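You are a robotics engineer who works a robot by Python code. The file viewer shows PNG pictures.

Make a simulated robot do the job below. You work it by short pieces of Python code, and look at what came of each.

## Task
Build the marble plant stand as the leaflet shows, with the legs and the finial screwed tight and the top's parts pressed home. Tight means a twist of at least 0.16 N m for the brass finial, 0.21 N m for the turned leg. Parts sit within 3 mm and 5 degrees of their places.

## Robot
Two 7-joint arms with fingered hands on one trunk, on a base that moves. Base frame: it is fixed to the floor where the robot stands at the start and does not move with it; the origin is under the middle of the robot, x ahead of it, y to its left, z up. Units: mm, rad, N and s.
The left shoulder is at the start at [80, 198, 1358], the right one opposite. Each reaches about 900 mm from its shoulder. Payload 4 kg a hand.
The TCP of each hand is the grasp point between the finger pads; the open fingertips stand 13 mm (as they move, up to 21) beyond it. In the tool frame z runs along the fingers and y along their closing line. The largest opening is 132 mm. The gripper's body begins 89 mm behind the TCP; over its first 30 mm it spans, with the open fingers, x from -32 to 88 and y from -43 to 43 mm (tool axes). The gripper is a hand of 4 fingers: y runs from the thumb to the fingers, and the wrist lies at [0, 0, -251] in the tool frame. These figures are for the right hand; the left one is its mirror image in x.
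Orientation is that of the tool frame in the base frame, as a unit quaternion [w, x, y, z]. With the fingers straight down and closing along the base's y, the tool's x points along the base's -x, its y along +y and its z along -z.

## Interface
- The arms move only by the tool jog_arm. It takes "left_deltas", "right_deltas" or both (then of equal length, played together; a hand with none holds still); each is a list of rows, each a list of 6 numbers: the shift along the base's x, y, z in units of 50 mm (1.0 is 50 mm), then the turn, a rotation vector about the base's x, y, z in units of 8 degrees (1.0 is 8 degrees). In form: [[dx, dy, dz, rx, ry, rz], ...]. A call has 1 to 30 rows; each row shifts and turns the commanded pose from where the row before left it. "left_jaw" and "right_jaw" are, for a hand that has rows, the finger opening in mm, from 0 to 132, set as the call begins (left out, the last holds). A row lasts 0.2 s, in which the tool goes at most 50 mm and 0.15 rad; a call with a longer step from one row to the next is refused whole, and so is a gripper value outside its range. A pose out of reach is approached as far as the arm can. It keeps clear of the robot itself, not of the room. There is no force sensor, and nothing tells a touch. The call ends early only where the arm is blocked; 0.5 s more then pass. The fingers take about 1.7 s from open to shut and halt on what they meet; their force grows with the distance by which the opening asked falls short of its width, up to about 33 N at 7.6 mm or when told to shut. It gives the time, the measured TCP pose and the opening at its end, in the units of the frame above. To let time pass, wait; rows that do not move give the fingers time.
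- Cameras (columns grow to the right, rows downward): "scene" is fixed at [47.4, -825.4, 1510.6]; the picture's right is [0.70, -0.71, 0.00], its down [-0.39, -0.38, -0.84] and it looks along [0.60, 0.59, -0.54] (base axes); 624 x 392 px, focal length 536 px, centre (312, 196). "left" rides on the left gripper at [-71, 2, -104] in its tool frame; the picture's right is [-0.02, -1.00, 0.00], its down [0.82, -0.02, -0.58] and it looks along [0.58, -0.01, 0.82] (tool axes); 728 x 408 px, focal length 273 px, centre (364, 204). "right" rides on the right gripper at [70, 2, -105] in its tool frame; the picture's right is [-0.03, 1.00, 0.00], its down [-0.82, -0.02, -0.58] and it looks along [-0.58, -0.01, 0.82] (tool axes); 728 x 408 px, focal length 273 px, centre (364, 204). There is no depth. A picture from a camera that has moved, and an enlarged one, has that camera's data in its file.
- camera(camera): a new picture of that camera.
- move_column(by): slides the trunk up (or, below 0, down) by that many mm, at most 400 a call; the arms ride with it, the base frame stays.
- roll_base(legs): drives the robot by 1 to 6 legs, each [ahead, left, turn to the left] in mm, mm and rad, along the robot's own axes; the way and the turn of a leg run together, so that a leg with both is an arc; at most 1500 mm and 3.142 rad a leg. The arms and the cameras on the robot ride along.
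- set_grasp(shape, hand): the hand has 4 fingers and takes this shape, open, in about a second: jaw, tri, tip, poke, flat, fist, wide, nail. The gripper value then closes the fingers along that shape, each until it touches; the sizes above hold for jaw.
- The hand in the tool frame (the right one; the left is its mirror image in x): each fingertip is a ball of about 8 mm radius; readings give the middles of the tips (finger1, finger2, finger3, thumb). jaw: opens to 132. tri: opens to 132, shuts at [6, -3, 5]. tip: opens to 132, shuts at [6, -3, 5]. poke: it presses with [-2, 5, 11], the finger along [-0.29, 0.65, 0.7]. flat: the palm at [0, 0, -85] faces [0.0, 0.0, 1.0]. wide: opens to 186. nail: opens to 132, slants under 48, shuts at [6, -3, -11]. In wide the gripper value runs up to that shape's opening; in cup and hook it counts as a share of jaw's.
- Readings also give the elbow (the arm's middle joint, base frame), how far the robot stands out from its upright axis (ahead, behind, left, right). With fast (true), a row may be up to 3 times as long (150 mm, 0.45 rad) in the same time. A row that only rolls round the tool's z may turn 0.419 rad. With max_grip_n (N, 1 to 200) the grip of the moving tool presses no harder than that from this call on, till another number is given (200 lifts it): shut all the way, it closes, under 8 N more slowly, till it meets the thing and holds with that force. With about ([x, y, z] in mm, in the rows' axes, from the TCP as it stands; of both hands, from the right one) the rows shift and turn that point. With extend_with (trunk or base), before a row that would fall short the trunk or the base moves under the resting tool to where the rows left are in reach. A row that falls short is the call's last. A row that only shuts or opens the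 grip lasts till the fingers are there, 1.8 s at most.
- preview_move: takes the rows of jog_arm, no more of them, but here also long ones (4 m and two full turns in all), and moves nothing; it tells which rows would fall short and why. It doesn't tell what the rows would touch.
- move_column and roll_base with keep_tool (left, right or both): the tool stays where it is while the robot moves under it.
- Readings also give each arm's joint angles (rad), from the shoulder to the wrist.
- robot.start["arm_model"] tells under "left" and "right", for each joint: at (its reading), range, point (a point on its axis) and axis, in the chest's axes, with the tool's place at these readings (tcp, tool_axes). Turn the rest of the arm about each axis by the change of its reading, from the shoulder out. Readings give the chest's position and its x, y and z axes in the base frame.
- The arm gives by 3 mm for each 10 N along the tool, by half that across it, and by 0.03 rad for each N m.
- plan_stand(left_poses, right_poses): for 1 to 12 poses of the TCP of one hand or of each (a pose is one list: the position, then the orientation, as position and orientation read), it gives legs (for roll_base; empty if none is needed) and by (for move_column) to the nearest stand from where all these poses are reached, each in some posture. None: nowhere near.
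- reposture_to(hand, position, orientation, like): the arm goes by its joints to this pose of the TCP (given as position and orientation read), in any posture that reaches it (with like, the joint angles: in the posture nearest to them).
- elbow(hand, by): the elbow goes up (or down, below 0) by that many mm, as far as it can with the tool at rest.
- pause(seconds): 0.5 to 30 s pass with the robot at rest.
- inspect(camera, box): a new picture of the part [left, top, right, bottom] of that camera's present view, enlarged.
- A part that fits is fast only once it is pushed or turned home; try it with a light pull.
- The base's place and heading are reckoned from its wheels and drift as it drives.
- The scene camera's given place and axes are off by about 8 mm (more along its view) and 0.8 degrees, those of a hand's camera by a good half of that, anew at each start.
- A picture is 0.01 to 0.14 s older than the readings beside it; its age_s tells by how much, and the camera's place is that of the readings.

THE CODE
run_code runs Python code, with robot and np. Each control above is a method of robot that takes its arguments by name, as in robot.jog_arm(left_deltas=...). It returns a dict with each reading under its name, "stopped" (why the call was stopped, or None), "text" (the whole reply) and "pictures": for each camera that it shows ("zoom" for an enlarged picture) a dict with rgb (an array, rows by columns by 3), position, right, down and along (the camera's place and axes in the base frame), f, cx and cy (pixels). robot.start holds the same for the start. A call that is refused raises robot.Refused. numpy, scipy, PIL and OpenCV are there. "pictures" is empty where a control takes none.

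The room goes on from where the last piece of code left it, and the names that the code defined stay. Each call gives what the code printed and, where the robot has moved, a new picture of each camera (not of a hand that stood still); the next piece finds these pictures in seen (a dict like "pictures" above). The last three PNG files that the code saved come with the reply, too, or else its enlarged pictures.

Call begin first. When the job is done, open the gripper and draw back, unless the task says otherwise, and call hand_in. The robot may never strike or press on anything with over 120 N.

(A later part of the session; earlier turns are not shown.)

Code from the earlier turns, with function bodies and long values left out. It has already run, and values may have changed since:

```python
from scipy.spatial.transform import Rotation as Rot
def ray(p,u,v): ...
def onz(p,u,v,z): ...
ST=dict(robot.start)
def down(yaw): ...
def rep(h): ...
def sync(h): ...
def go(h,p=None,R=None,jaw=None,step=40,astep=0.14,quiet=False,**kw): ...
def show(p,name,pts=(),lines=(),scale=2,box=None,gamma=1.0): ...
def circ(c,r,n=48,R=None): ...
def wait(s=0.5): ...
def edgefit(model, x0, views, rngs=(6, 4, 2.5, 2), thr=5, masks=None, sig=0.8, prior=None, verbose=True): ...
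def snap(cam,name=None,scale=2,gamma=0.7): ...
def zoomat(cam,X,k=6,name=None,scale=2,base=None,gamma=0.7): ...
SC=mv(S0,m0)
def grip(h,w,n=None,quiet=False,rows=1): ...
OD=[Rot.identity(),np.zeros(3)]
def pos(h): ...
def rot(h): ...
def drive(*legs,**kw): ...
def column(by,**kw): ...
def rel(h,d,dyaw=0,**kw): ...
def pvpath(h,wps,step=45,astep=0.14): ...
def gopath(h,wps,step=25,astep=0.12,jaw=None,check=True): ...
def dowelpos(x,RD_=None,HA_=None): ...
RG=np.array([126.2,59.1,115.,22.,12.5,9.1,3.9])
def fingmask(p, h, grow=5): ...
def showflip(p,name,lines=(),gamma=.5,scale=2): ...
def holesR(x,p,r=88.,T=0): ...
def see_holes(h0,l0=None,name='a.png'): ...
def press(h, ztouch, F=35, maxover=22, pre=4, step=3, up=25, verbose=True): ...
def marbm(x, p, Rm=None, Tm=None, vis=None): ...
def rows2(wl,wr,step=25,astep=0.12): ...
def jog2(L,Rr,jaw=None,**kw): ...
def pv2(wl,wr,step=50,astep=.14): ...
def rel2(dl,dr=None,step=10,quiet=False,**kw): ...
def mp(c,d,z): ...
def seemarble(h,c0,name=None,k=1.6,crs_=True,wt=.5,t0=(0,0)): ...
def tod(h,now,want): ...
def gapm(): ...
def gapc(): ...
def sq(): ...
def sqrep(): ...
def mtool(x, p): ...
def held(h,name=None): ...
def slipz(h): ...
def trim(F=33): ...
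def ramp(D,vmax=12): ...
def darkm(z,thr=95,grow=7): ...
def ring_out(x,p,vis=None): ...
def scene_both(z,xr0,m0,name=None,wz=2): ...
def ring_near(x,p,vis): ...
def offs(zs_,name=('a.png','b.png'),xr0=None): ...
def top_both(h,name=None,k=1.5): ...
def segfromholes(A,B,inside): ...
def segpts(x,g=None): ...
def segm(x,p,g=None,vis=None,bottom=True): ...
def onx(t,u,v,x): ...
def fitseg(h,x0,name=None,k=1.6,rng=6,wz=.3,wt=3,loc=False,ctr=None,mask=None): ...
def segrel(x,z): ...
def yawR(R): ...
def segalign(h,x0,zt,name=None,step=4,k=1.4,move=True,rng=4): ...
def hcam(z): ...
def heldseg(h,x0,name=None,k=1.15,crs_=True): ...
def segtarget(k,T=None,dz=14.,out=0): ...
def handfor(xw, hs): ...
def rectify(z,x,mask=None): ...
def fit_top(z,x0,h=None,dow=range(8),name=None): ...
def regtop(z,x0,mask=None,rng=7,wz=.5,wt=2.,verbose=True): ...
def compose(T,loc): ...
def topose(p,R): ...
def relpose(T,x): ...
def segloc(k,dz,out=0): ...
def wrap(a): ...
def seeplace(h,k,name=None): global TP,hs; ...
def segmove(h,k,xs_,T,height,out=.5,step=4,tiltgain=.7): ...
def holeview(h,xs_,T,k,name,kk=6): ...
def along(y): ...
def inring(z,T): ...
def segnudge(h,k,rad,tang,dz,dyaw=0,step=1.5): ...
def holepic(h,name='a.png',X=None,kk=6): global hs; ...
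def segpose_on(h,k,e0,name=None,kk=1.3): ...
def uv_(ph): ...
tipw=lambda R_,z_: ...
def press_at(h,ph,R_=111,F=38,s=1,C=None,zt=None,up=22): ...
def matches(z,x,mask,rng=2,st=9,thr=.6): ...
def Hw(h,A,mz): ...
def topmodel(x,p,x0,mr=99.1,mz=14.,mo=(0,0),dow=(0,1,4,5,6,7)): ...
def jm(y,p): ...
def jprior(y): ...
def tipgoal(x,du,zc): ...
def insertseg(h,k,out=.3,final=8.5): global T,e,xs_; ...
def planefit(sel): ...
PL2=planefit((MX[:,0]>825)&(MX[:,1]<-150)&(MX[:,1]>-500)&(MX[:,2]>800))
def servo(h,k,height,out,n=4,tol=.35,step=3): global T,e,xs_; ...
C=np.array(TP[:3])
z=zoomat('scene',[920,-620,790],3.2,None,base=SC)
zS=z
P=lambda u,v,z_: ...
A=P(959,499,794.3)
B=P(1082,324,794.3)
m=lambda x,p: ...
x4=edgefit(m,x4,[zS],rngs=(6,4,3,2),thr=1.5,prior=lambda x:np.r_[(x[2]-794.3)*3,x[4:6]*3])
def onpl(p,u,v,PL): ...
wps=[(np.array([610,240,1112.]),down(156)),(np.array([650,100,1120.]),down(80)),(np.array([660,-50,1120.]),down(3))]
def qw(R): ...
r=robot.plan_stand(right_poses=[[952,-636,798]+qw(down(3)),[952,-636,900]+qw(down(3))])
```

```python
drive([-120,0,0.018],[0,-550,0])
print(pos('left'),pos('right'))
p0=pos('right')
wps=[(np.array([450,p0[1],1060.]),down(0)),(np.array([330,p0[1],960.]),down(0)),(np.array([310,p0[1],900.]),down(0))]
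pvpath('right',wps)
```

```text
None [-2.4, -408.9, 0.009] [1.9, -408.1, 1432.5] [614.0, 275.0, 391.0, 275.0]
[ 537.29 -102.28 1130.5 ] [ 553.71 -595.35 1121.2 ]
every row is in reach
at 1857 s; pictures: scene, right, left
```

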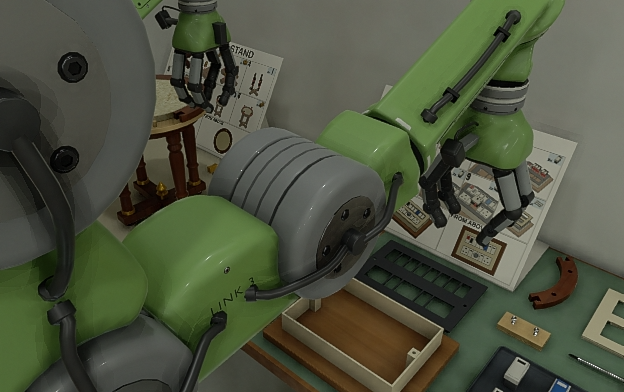

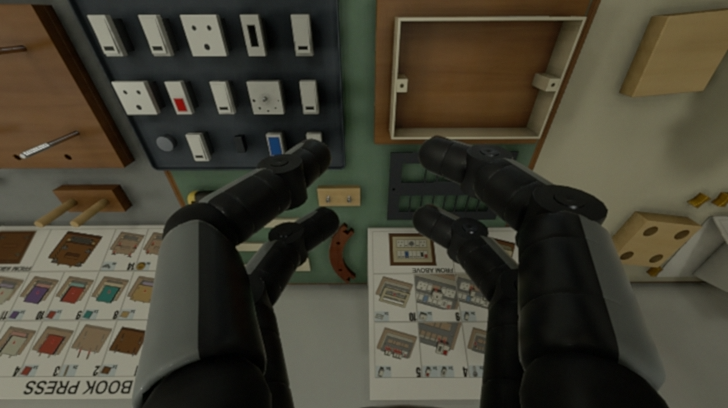

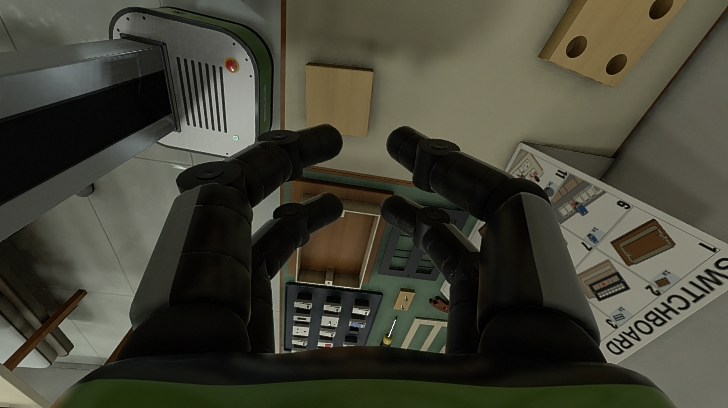

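```python
gopath('right',wps,step=35,jaw=120);wait(.8)
p=snap('right');showflip(p,'a.png',gamma=.5) if False else None
pU=p
show(p,'a.png',gamma=.45,scale=2)
```

```text
every row is in reach
right pos [ 308.51 -596.3   903.1 ] err [-1.49 -0.95  3.1 ] rerr [-0.57  0.23  0.2 ] w 119.8 q [-0.02 -0.9   1.    1.57  2.44  2.06  0.91]
at 1860 s; pictures: scene, right, a.png
```

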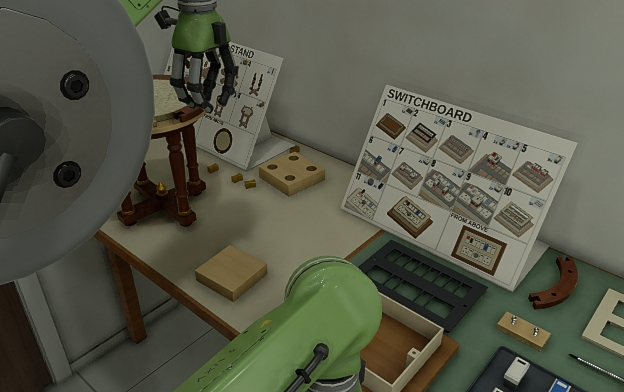

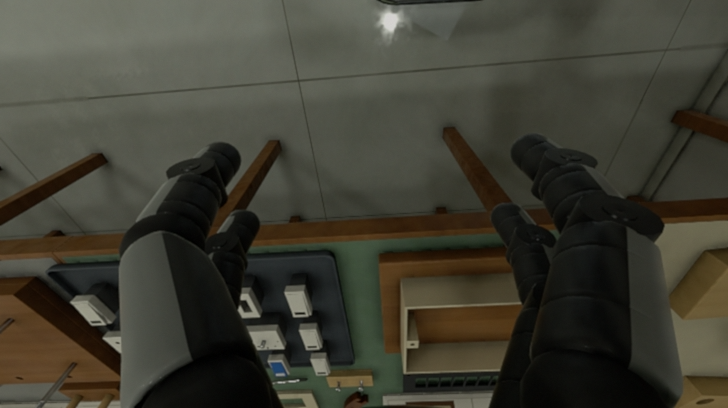

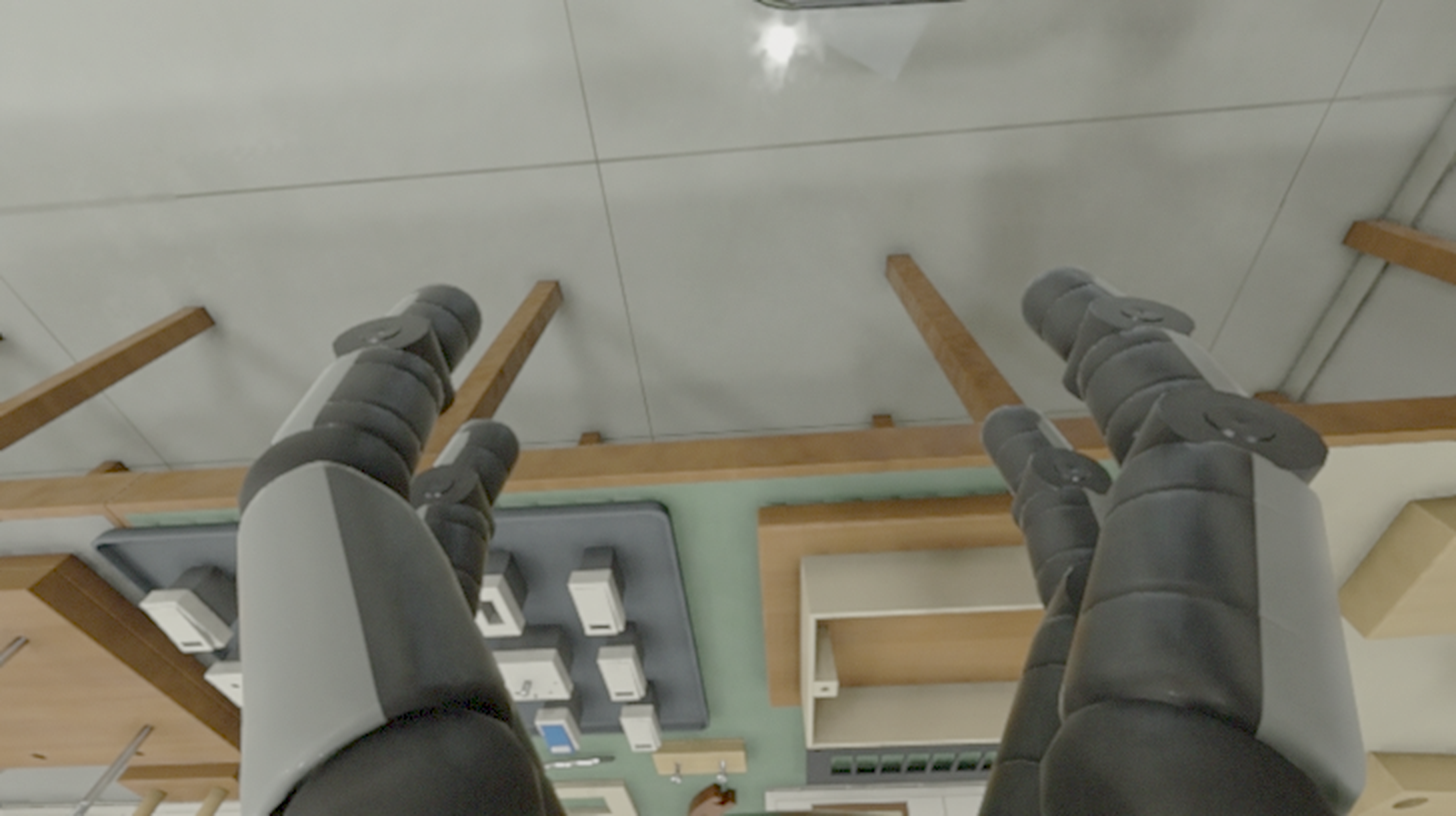

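```python
for u,v in [(888,256),(910,255),(537,283),(559,282),(186,307),(203,307),(1355,221),(770,8),(900,4)]:
    print((u,v),onz(pU,u/2,v/2,0).round(0))
for u,v in [(700,481),(1100,459),(300,505)]:print('edge',onz(pU,u/2,v/2,780).round(0))
print(onz(pU,400,3,250),onz(pU,400,3,300))
print(ST['stands out'],ST['trunk travel left (down, up)'],OD)
```

```text
(888, 256) [ 607. -309.    0.]
(910, 255) [ 606. -268.    0.]
(537, 283) [ 647. -984.    0.]
(559, 282) [ 646. -941.    0.]
(186, 307) [  684. -1701.    -0.]
(203, 307) [  685. -1667.    -0.]
(1355, 221) [559. 525.   0.]
(770, 8) [ 225. -540.    0.]
(900, 4) [ 224. -348.    0.]
edge [ 448. -620.  780.]
edge [ 436. -403.  780.]
edge [ 463. -854.  780.]
[ 226.91 -521.53  250.  ] [ 227.61 -526.65  300.  ]
[610.0, 275.0, 391.0, 275.0] [-836.0, 4.0] [Rotation.from_matrix(array([[ 1.  , -0.01,  0.  ],
                            [ 0.01,  1.  ,  0.  ],
                            [ 0.  ,  0.  ,  1.  ]])), array([-6.51, -0.59,  0.  ])]
at 1860 s; pictures: none, as the robot has not moved
```

```python
p0=pos('right')
gopath('right',[(np.array([330,p0[1],960.]),down(0)),(np.array([450,p0[1]-15,1060.]),down(2)),(np.array([520,p0[1]-25,1100.]),down(3))],step=35,jaw=38)
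go('left',pos('left')+[-40,0,-15],step=20)
drive([295,-10,0])
print(pos('left'),pos('right'))
column(-150)
print(pos('left'),pos('right'),ST['left_elbow'],ST['right_elbow'])
```

```text
every row is in reach
right pos [ 520.55 -620.67 1102.6 ] err [0.55 0.14 2.6 ] rerr [-0.11 -0.   -0.16] w 38.3 q [ 0.06 -0.16  1.49  0.68  2.    2.69  0.34]
left pos [ 497.18 -101.57 1114.3 ] err [-0.41  0.51 -1.  ] rerr [0. 0. 0.] w 20.0 q [ 0.23 -0.17  1.62  0.55  2.04  2.64 -1.15]
None [293.6, -412.7, 0.015] [299.7, -413.4, 1426.0] [577.0, 275.0, 392.0, 288.0]
[ 794.27  -99.42 1116.1 ] [ 820.16 -620.3  1103.5 ]
None [300.2, -413.0, 1278.3]
[ 796.5 -102.1  966.6] [ 820.44 -618.    952.9 ] [513.0, -181.1, 1125.2] [527.5, -615.6, 1106.1]
at 1871 s; pictures: scene, right, left
```

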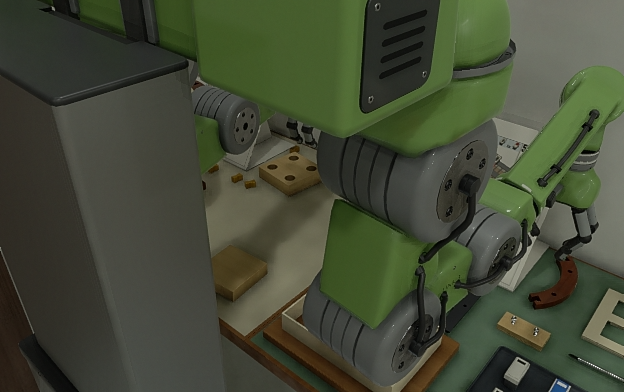

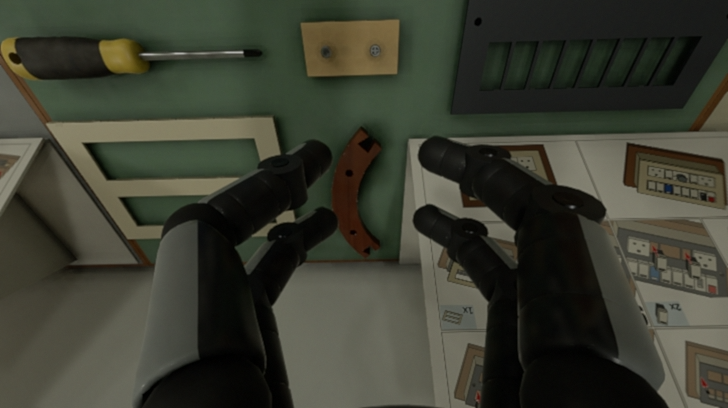

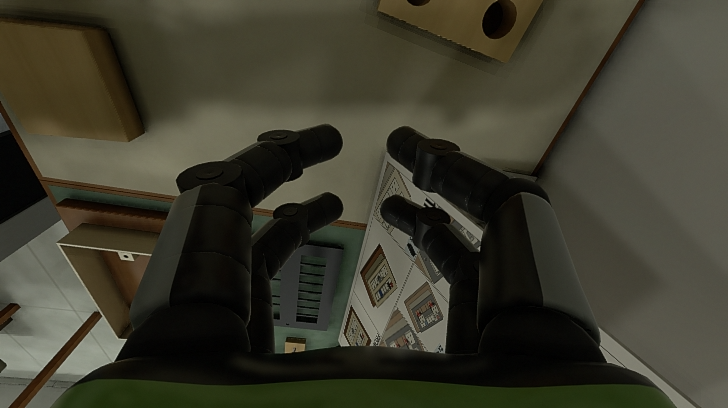

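```python
p=snap('right')
A=onz(p,349.5,173,794.3);B=onz(p,353.5,232,794.3);print(A,B)
x0=segfromholes(A,B,onz(p,400,200,780)[:2]);x0[2]=794.3
xS,z=fitseg('right',x0,'a.png',k=2,rng=5)
print('leaflet front foot',onz(p,409,139,780.3),'back foot',onz(p,399,264,780.3))
dS=xS[:3]-x4[:3];print(dS)
yaw=xS[3]+90
pvpath('right',[(np.array([xS[0]-50,xS[1]-10,900]),down(yaw)),(np.array([xS[0],xS[1]-5,840]),down(yaw)),(np.array([xS[0],xS[1],797]),down(yaw))])
```

```text
[ 895.56 -638.46  794.3 ] [ 981.24 -633.59  794.3 ]
fit [ 939.64 -644.81  793.89  -86.97   -0.06   -0.07] n 206 med 0.25
leaflet front foot [ 860.26 -575.27  780.3 ] back foot [1054.47 -566.15  780.3 ]
[-12.52  -8.93  -0.4 ]
every row is in reach
at 1871 s; pictures: scene, a.png
```

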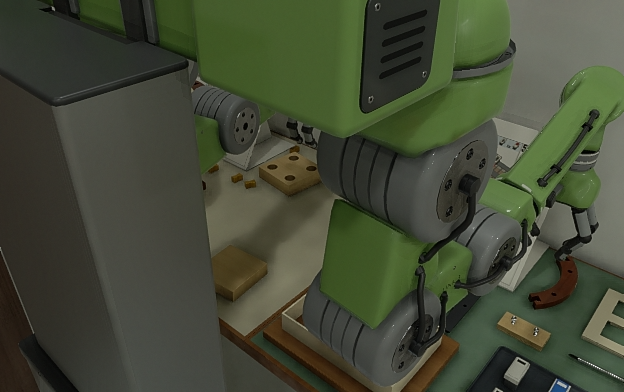

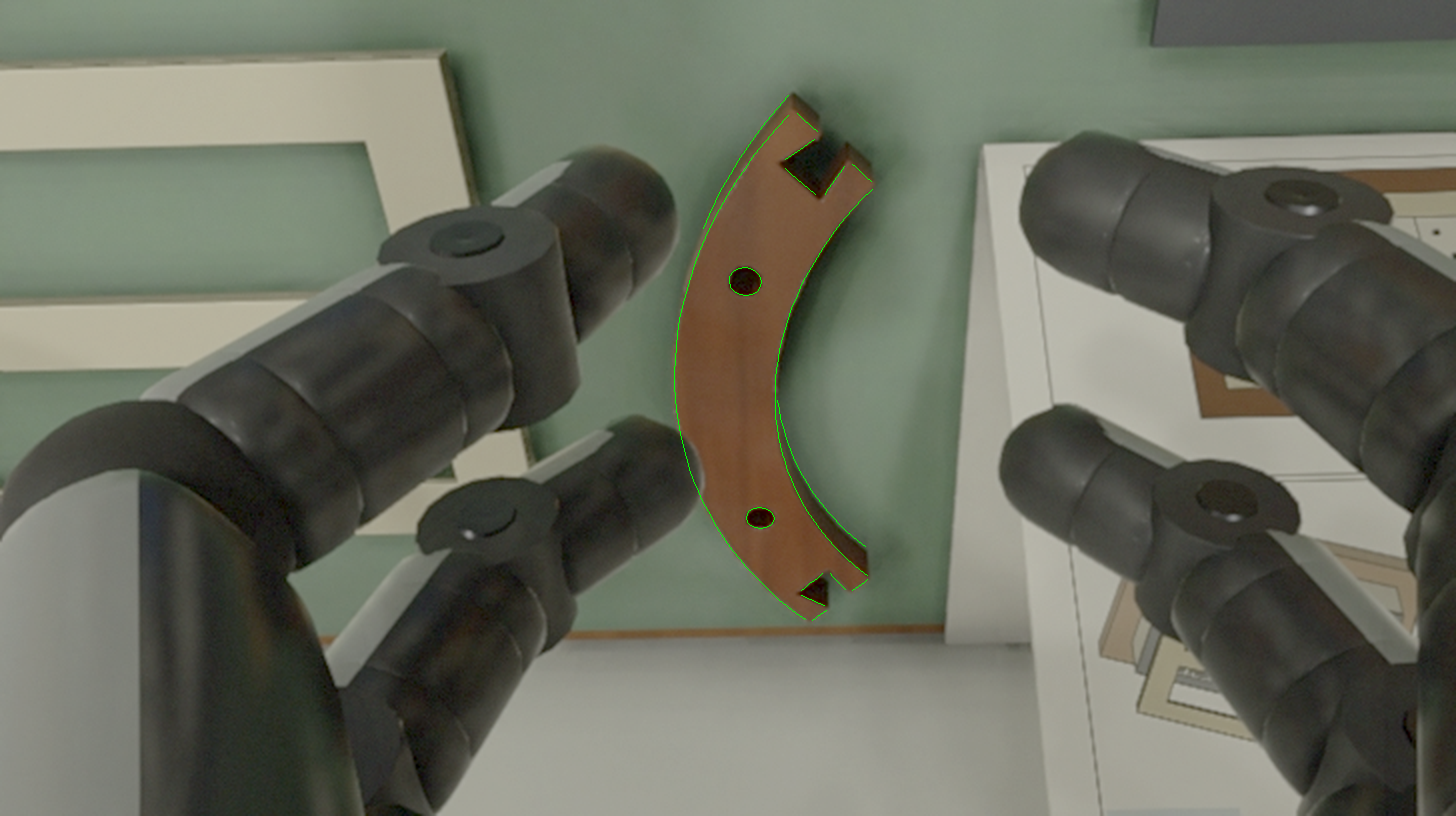

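```python
gopath('right',[(np.array([860,xS[1]-12,925]),down(yaw)),(np.array([xS[0]-15,xS[1]-10,865]),down(yaw)),(np.array([xS[0],xS[1]-4,835]),down(yaw))],step=22,jaw=37);wait(.6)
xS=segalign('right',xS,17,'a.png')
rep('right')
z=zoomat('scene',[950,-610,900],2.2,None,base=SC);show(z,'b.png',gamma=.6,scale=2)
```

```text
every row is in reach
right pos [ 938.54 -649.07  834.8 ] err [-1.09 -0.26 -0.2 ] rerr [ 0.   -0.11  0.15] w 38.4 q [0.1  0.52 0.58 0.58 2.44 2.07 0.74]
fit [ 939.51 -644.77  794.64  -86.83   -0.06    0.16] n 137 med 0.26
seg in tool [-0.76  5.28 41.08] dyaw 0.03 s -1.0
right pos [ 939.1  -644.56  811.  ] err [-0.9  -2.74  0.09] rerr [ 0.   -0.11  0.12] w 38.4 q [0.09 0.55 0.5  0.58 2.49 1.98 0.79]
at 1877 s; pictures: scene, right, a.png, b.png
```

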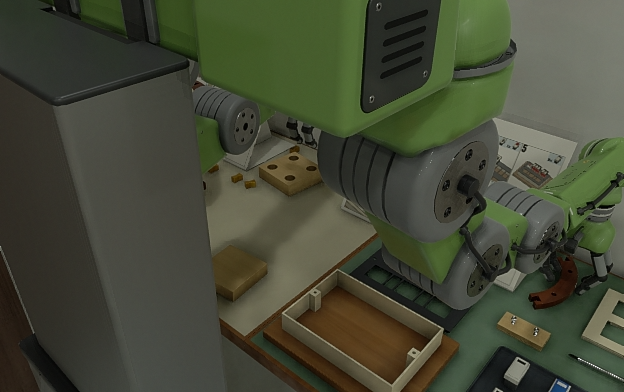

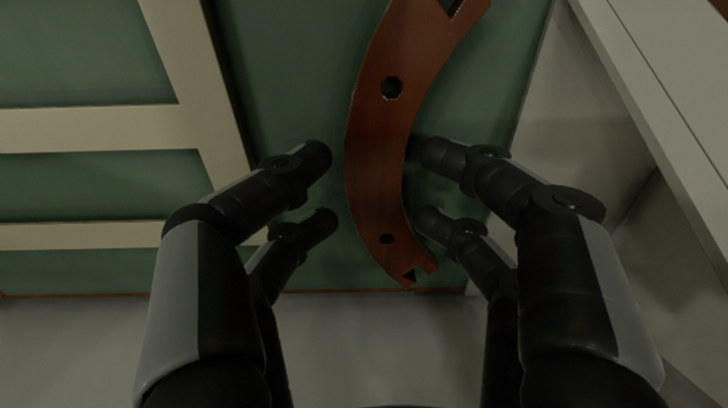

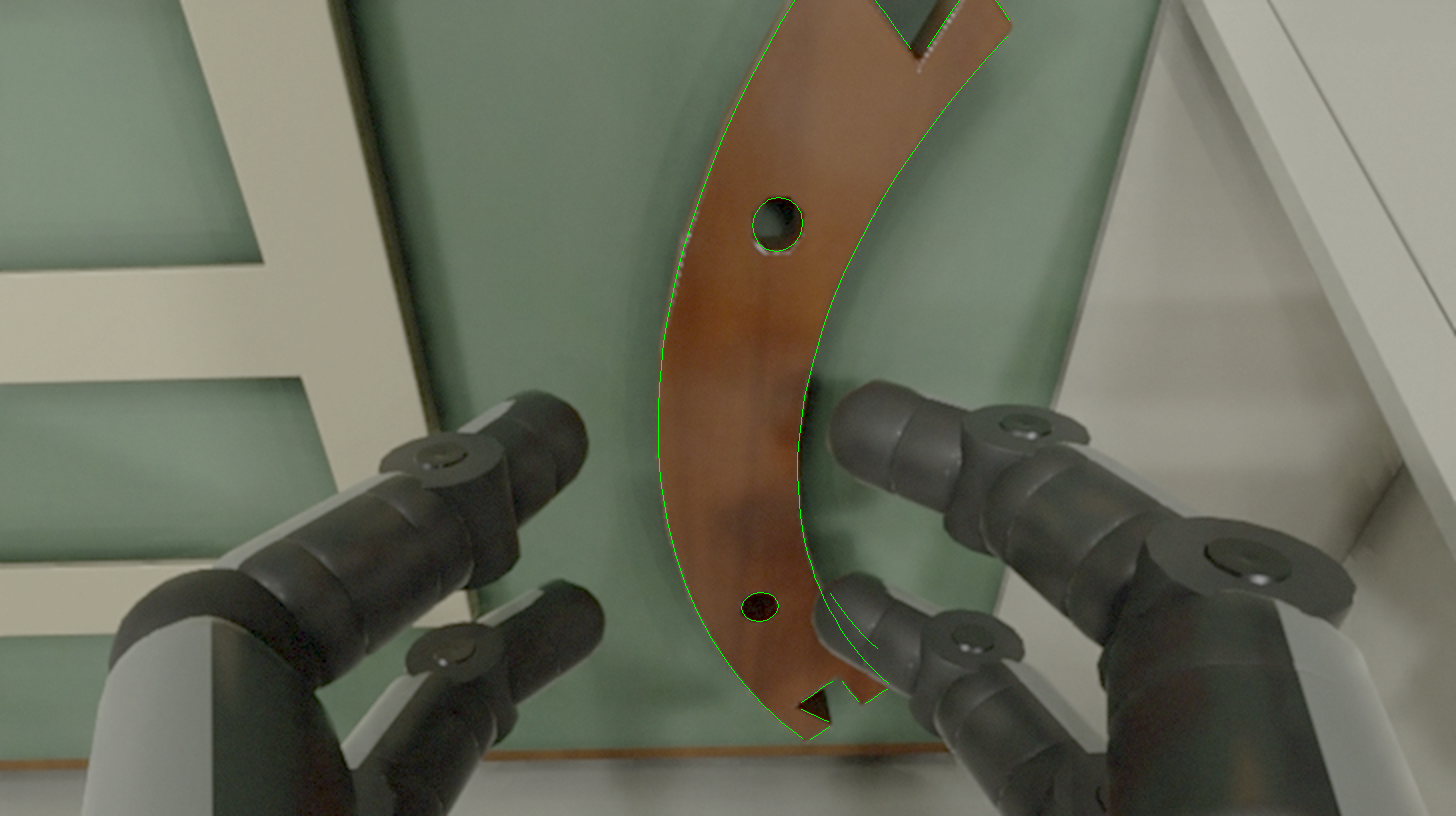

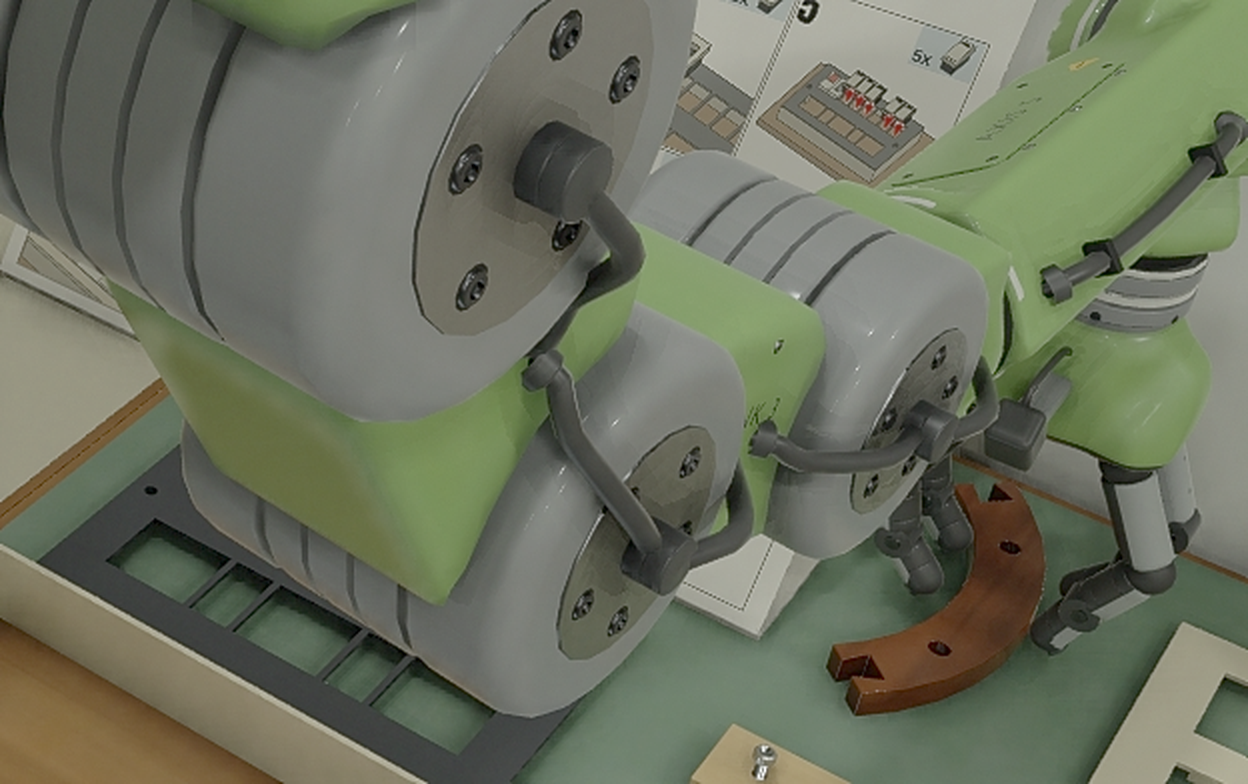

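```python
z=zoomat('scene',[920,-620,790],3.2,None,base=SC)
import cv2
def shiftof(a,b,box):
    A=cv2.cvtColor(a['rgb'],cv2.COLOR_RGB2GRAY).astype(np.float32);B=cv2.cvtColor(b['rgb'],cv2.COLOR_RGB2GRAY).astype(np.float32)
    l,t,r,bm=box;res=cv2.matchTemplate(B[t-6:bm+6,l-6:r+6],A[t:bm,l:r],cv2.TM_CCOEFF_NORMED);i=np.unravel_index(res.argmax(),res.shape);return i[1]-6,i[0]-6,res.max()
print(shiftof(zS,z,(235,172,285,210)))
p=snap('right');print(onz(p,556,2,780.3),onz(p,513,145,780.3))
xS=segalign('right',xS,15,None)
rep('right')
```

```text
(np.int64(0), np.int64(0), np.float32(0.99520034))
[ 864.65 -574.51  780.3 ] [ 925.26 -570.77  780.3 ]
fit [ 939.53 -644.65  792.94  -86.84   -0.07   -0.07] n 149 med 0.26
seg in tool [ 0.84 -0.91 17.72] dyaw 0.04 s -1.0
right pos [ 939.09 -643.16  809.  ] err [-0.04 -2.08  0.81] rerr [ 0.   -0.11  0.08] w 38.4 q [0.09 0.55 0.5  0.58 2.49 1.98 0.8 ]
at 1878 s; pictures: scene, 2719_zoom.png, 2722_zoom.png
```

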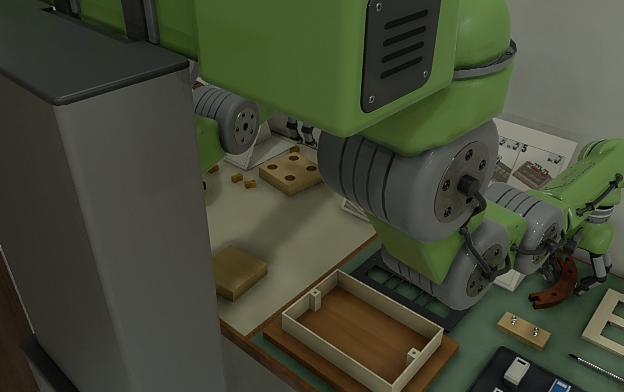

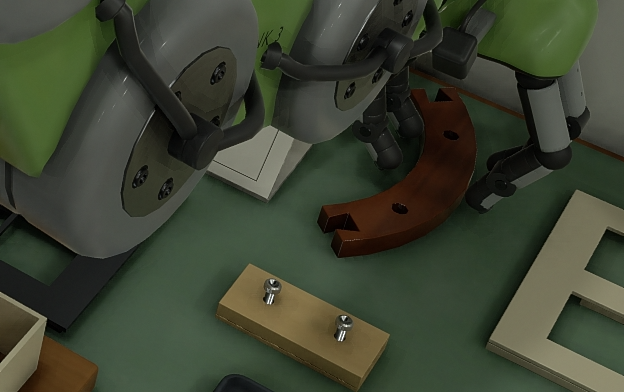

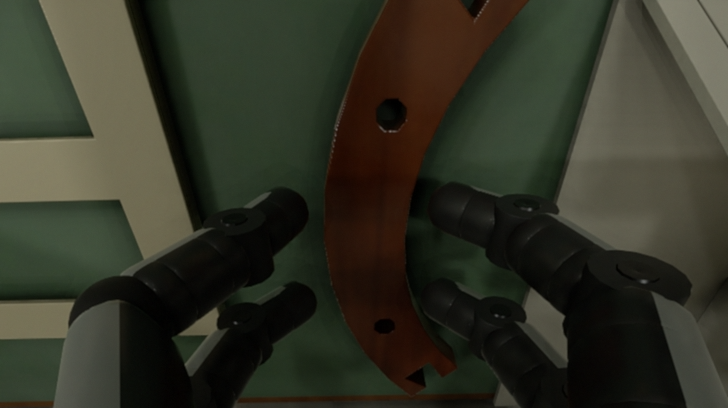

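```python
xS=segalign('right',xS,4.6,None,step=3)
xS=segalign('right',xS,4.6,None,move=False)
rep('right')
grip('right',15,n=10);wait(.8)
rel('right',[0,0,12],step=4,quiet=True);wait(.5)
hs,z=heldseg('right',[0,-1.7,-4,-90,0,0],'a.png');print(hs);rep('right')
```

```text
fit [ 938.65 -644.02  793.99  -86.88   -0.1    -0.15] n 158 med 0.26
seg in tool [ 0.06 -1.74 15.81] dyaw -0.00 s -1.0
fit [ 939.96 -644.4   794.44  -86.7    -0.22    0.17] n 152 med 0.26
seg in tool [ 0.63 -1.43  3.9 ] dyaw 0.04 s -1.0
right pos [ 939.09 -643.86  797.4 ] err [ 0.01 -2.72  0.42] rerr [ 0.   -0.11  0.08] w 38.4 q [0.09 0.56 0.46 0.57 2.51 1.94 0.82]
right w 28.8 [[18.2, 19.5, 5.1], [-18.1, 19.7, 4.5], [-18.0, -20.9, 4.5], [17.7, -20.5, 4.3]]
fit [ -0.33  -1.85  -3.74 -89.82   0.84  -0.2 ] n 132 med 0.26
[ -0.33  -1.85  -3.74 -89.82   0.84  -0.2 ]
right pos [ 939.18 -642.76  808.4 ] err [ 0.1  -1.62 -0.58] rerr [-0.11 -0.12  0.08] w 28.7 q [0.09 0.55 0.49 0.58 2.49 1.98 0.8 ]
at 1883 s; pictures: scene, right, a.png
```

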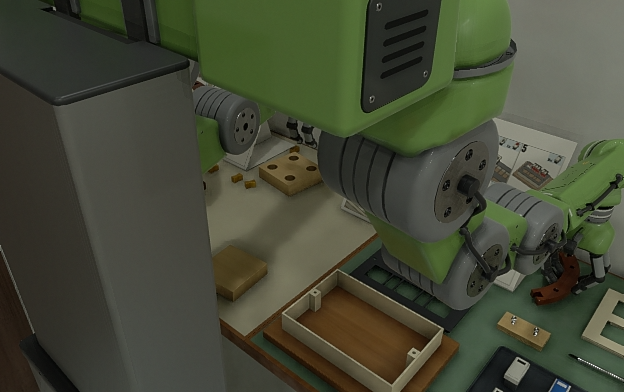

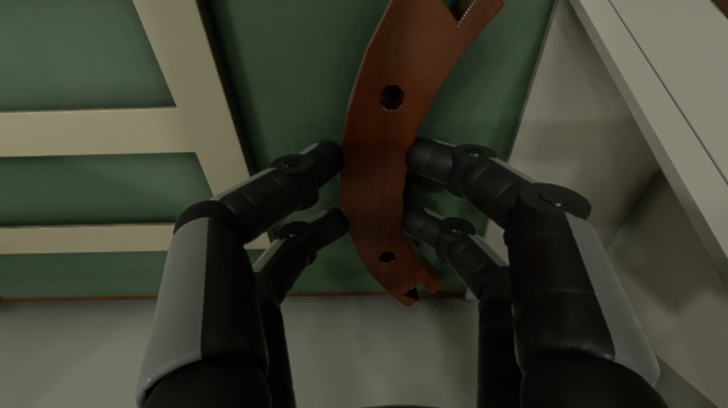

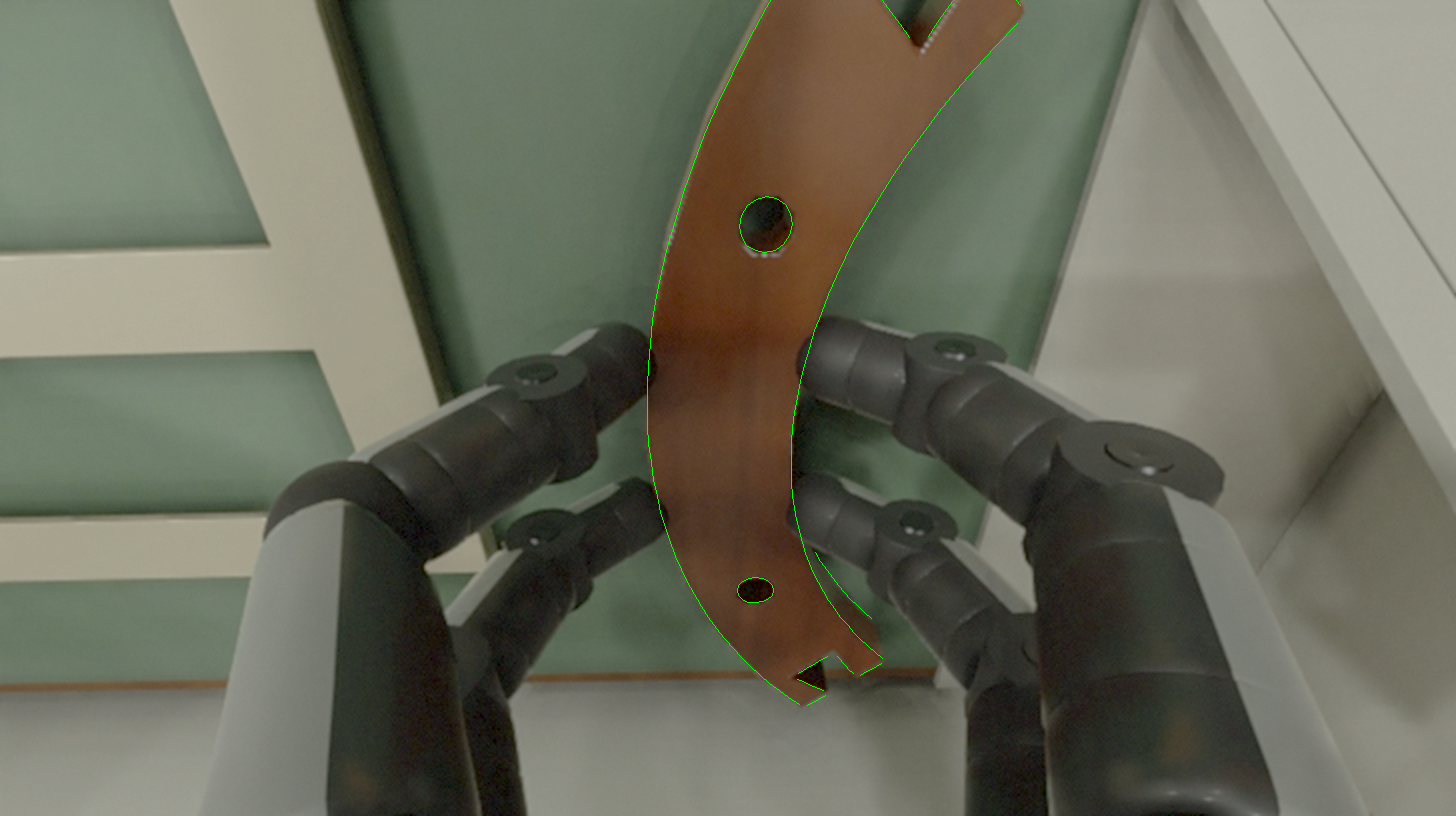

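```python
p0=pos('right')
gopath('right',[(p0+[-3,-6,28],down(yaw)),(p0+[-30,-12,75],down(yaw)),(np.array([820,-650,950.]),down(yaw))],step=15)
column(150)
go('left',pos('left')+[0,-15,0],step=15)
print(ST['robot x, y, heading'],ST['trunk travel left (down, up)'])
drive([-250,0,-0.015])
print(pos('left'),pos('right'))
hs,z=heldseg('right',hs,None);print(hs)
```

```text
every row is in reach
right pos [ 819.46 -651.51  951.5 ] err [-0.54 -1.51  1.5 ] rerr [-0.11 -0.12  0.15] w 28.7 q [ 0.13 -0.14  1.43  0.72  2.01  2.68  0.28]
None [301.6, -412.3, 1428.3]
left pos [ 795.61 -113.91 1111.3 ] err [0.73 1.31 0.5 ] rerr [-0.   -0.    0.09] w 20.0 q [ 0.2  -0.18  1.6   0.6   2.01  2.68 -1.15]
[293.6, -412.8, 0.015] [-840.0, 0.0]
None [41.6, -413.3, 0.003] [46.8, -415.8, 1422.9] [574.0, 275.0, 378.0, 318.0]
[ 542.42 -126.44 1110.1 ] [ 562.06 -662.97 1096.1 ]
fit [ -0.17  -1.95  -3.41 -89.74  -0.2   -0.02] n 121 med 0.25
[ -0.17  -1.95  -3.41 -89.74  -0.2   -0.02]
at 1893 s; pictures: scene, right, left, 2745_zoom.png
```

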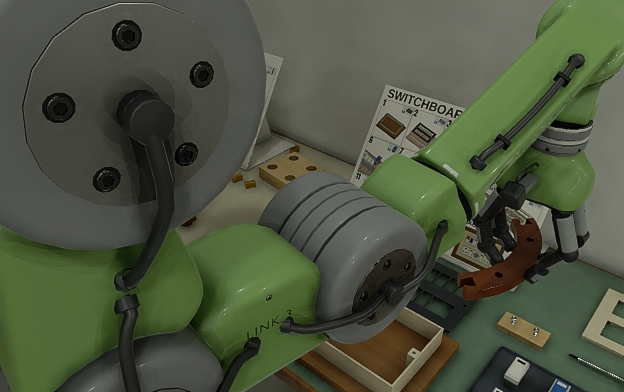

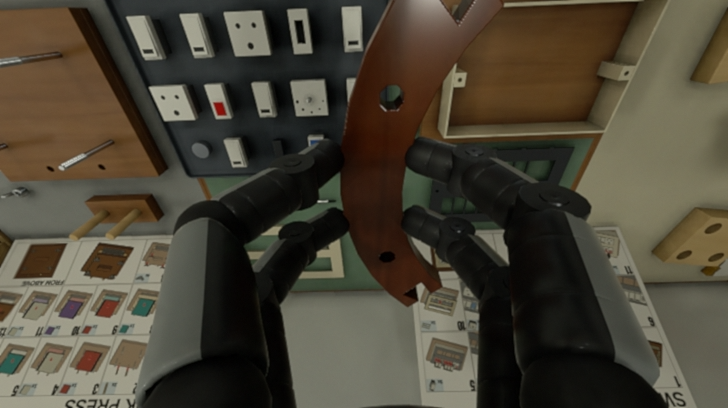

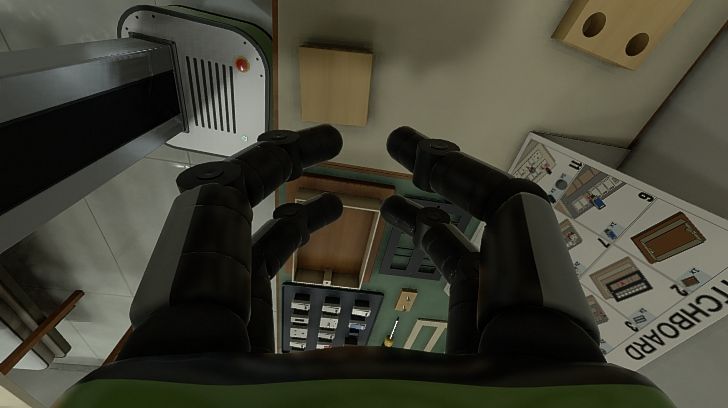

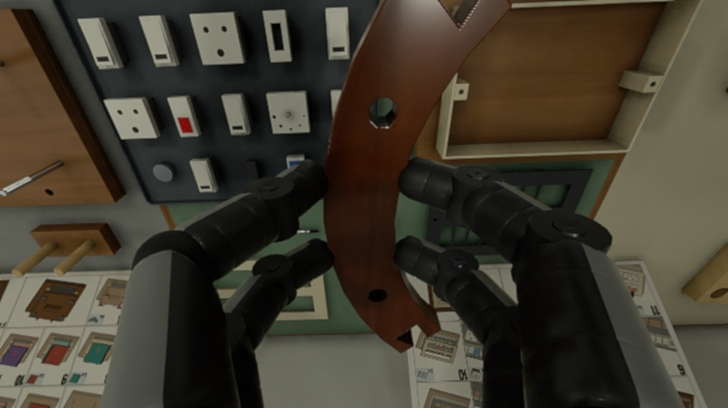

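```python
drive([0,545,0])
print(pos('left'),pos('right'))
k=2
tp=np.array([552.5,145.5,0])+114.5*uv_(224.2)[0];print(tp)
wps=[(np.array([520,-40,1100.]),down(-20)),(np.array([tp[0]-8,tp[1]-8,1098]),down(-45.8))]
pvpath('right',wps+[(np.array([tp[0],tp[1],1070]),down(-45.8))])
```

```text
None [44.9, 136.1, -0.005] [47.9, 133.1, 1425.2] [574.0, 275.0, 378.0, 317.0]
[ 543.02  416.39 1111.5 ] [ 555.96 -120.21 1096.5 ]
[470.41  65.67   0.  ]
every row is in reach
at 1897 s; pictures: scene, right, left
```

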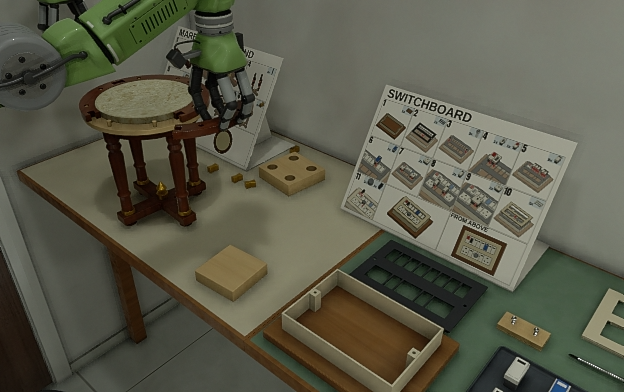

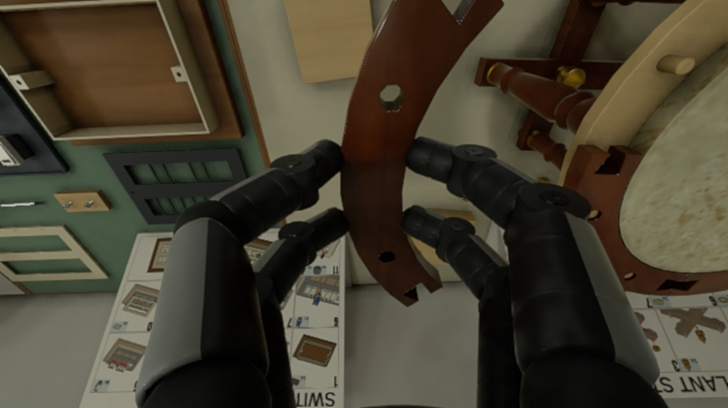

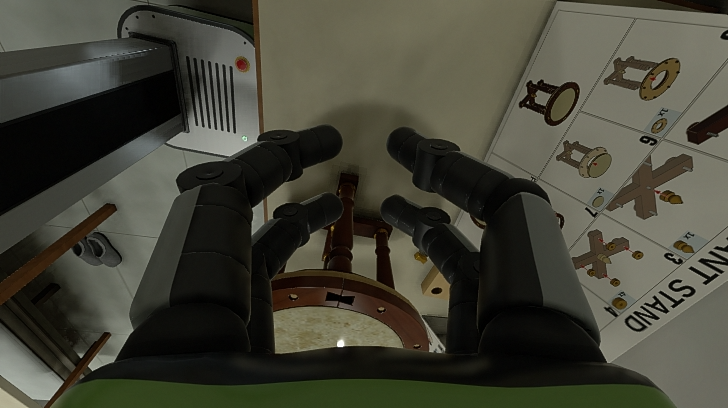

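```python
gopath('right',wps,step=18);wait(.6)
p=snap('right')
show(p,'a.png',gamma=.6,lines=[circ(np.array([552.5,145.5,1057.3]),99.7,72)]+[circ(d+[0,0,12.5],3.5,12) for d in dowelpos(np.array([552.5,145.5,1043.3,-.8,0,0]),RG[2],RG[3])])
```

```text
every row is in reach
right pos [ 463.36   56.41 1098.8 ] err [ 0.95 -1.26  0.8 ] rerr [ 0.11 -0.04  0.19] w 28.7 q [-0.34 -0.55  1.66  0.96  1.83  2.88  1.4 ]
at 1900 s; pictures: scene, right, a.png
```

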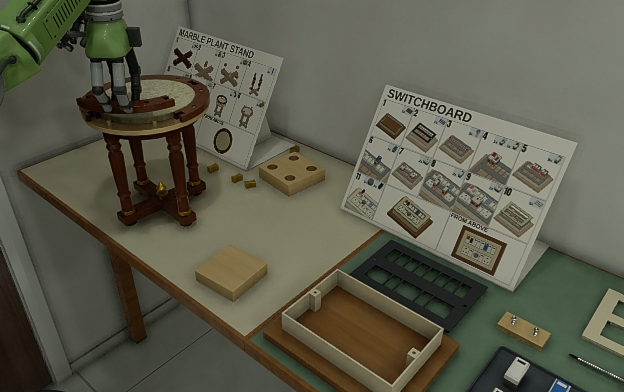

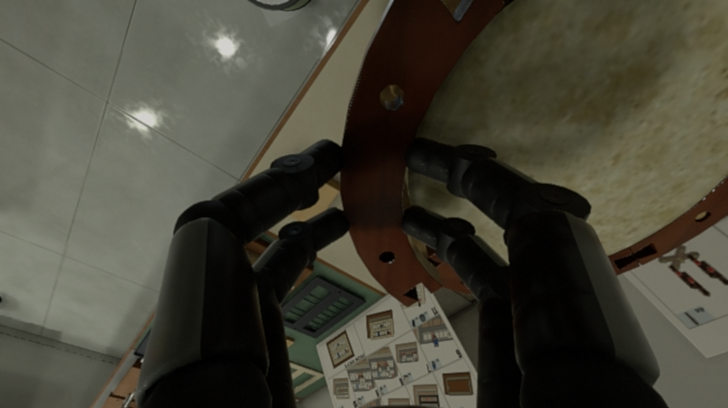

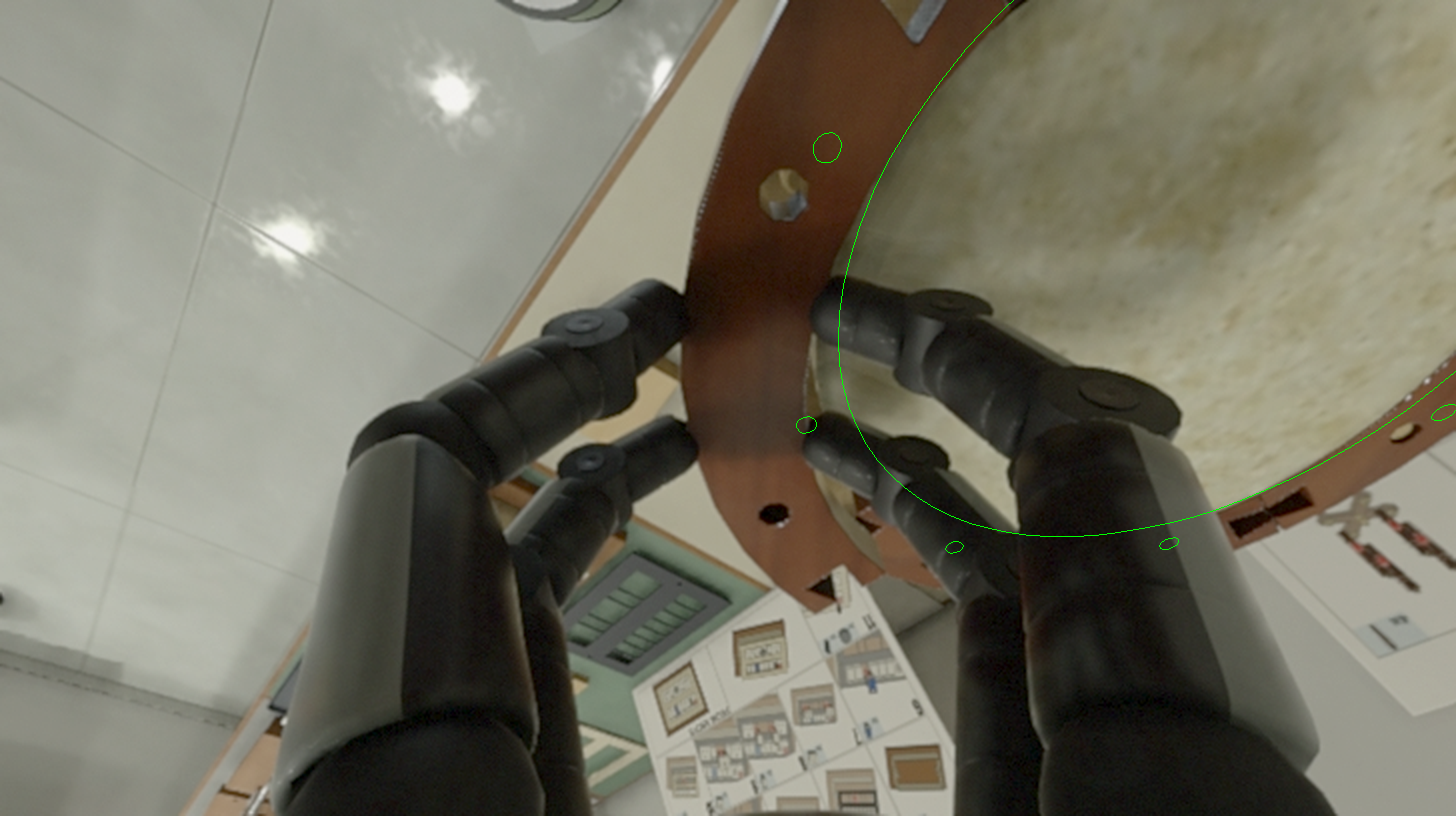

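```python
H=onz(p,1405/2,432/2,1057.3);D=dowelpos(np.array([552.5,145.5,1043.3,-.8,0,0]),RG[2],RG[3]);d=D[np.argmin(np.linalg.norm(D[:,:2]-H[:2],axis=1))];print(H,d,H-d)
x0=np.array([552.5+H[0]-d[0],145.5+H[1]-d[1],1043.3,-.8,0,0])
T=regtop(p,x0,fingmask(p,'right',3),rng=9);T=regtop(p,T,fingmask(p,'right',3))
# shift odometry frame so that the stand is where it was
dR=Rot.from_euler('z',-0.8-T[3],degrees=True);t=np.array([552.5,145.5,0])-dR.apply([T[0],T[1],0])
OD[0]=dR*OD[0];OD[1]=dR.apply(OD[1])+t
for h in('left','right'): sync(h)
print(OD[0].as_rotvec(),OD[1],pos('right'),pos('left'))
TP=np.array([552.5,145.5,T[2],-.8,0,0])
xs_,T,e=seeplace('right',2)
```

```text
[ 656.68  177.14 1057.3 ] [ 658.98  188.95 1043.3 ] [ -2.29 -11.81  14.  ]
regtop [ 553.27  134.78 1042.58   -1.18   -0.02    0.06] n 108 med mm 0.10
regtop [ 553.27  134.79 1042.57   -1.18   -0.02    0.06] n 108 med mm 0.10
[0.   0.   0.02] [-6.37  6.42  0.  ] [ 462.91   66.53 1098.8 ] [ 540.38  427.23 1111.4 ]
fit [ -0.01  -1.82  -3.74 -89.8   -0.43  -0.16] n 129 med 0.25
regtop [ 552.49  145.48 1042.64   -0.81   -0.13    0.07] n 106 med mm 0.09
  error radial 7.10 tang -5.54 height 37.84 yaw 0.77 tilt [-0.05 -0.32]
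at 1900 s; pictures: 2757_zoom.png
```

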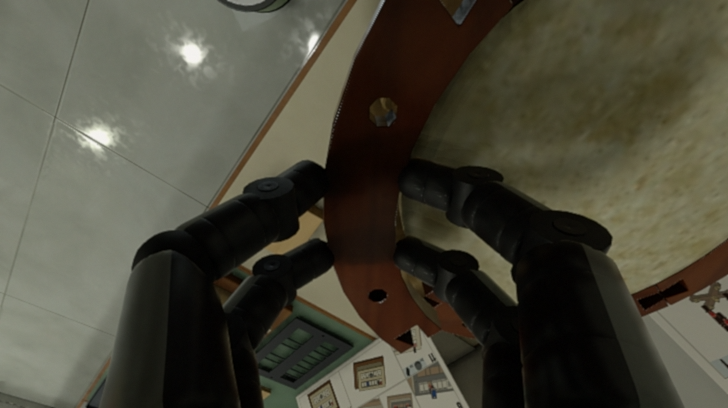

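```python
servo('right',2,20,.5,n=3)
servo('right',2,15.8,.4,n=4)
holeview('right',xs_,T,2,'hv.png')
z=zoomat('scene',C+95*uv_(224)[0]+[0,0,18],4.5,None,base=SC);show(z,'b.png',gamma=.5,scale=2.2);rep('right')
```

```text
fit [ -0.32  -1.75  -3.22 -89.85  -0.85  -0.07] n 129 med 0.26
regtop [ 552.6   146.33 1043.69   -0.73   -0.15   -0.02] n 79 med mm 0.07
  error radial 0.75 tang -1.67 height 20.25 yaw -0.25 tilt [-0.19 -0.38]
fit [ -0.37  -1.74  -3.32 -89.88  -0.77  -0.14] n 132 med 0.27
regtop [ 552.76  146.34 1043.52   -0.71   -0.07   -0.09] n 84 med mm 0.07
  error radial 0.58 tang -1.36 height 20.84 yaw -0.30 tilt [-0.12 -0.41]
fit [ -0.3   -1.76  -3.17 -89.82  -0.89  -0.01] n 127 med 0.29
regtop [ 551.26  146.21 1043.69   -0.73   -0.08    0.09] n 79 med mm 0.08
  error radial -0.04 tang 1.05 height 19.83 yaw -0.01 tilt [-0.06 -0.48]
fit [ -0.26  -1.77  -3.24 -89.84  -0.65  -0.03] n 133 med 0.27
regtop [ 553.5   147.49 1042.55   -0.8    -0.08   -0.05] n 78 med mm 0.09
  error radial 0.65 tang -0.12 height 15.75 yaw -0.02 tilt [-0.1  -0.23]
right pos [ 470.59   67.96 1076.8 ] err [-1.6   1.9   0.66] rerr [-0.37  0.25 -0.34] w 28.7 q [-0.33 -0.48  1.49  1.04  1.87  2.83  1.44]
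at 1909 s; pictures: scene, right, hv.png, b.png
```

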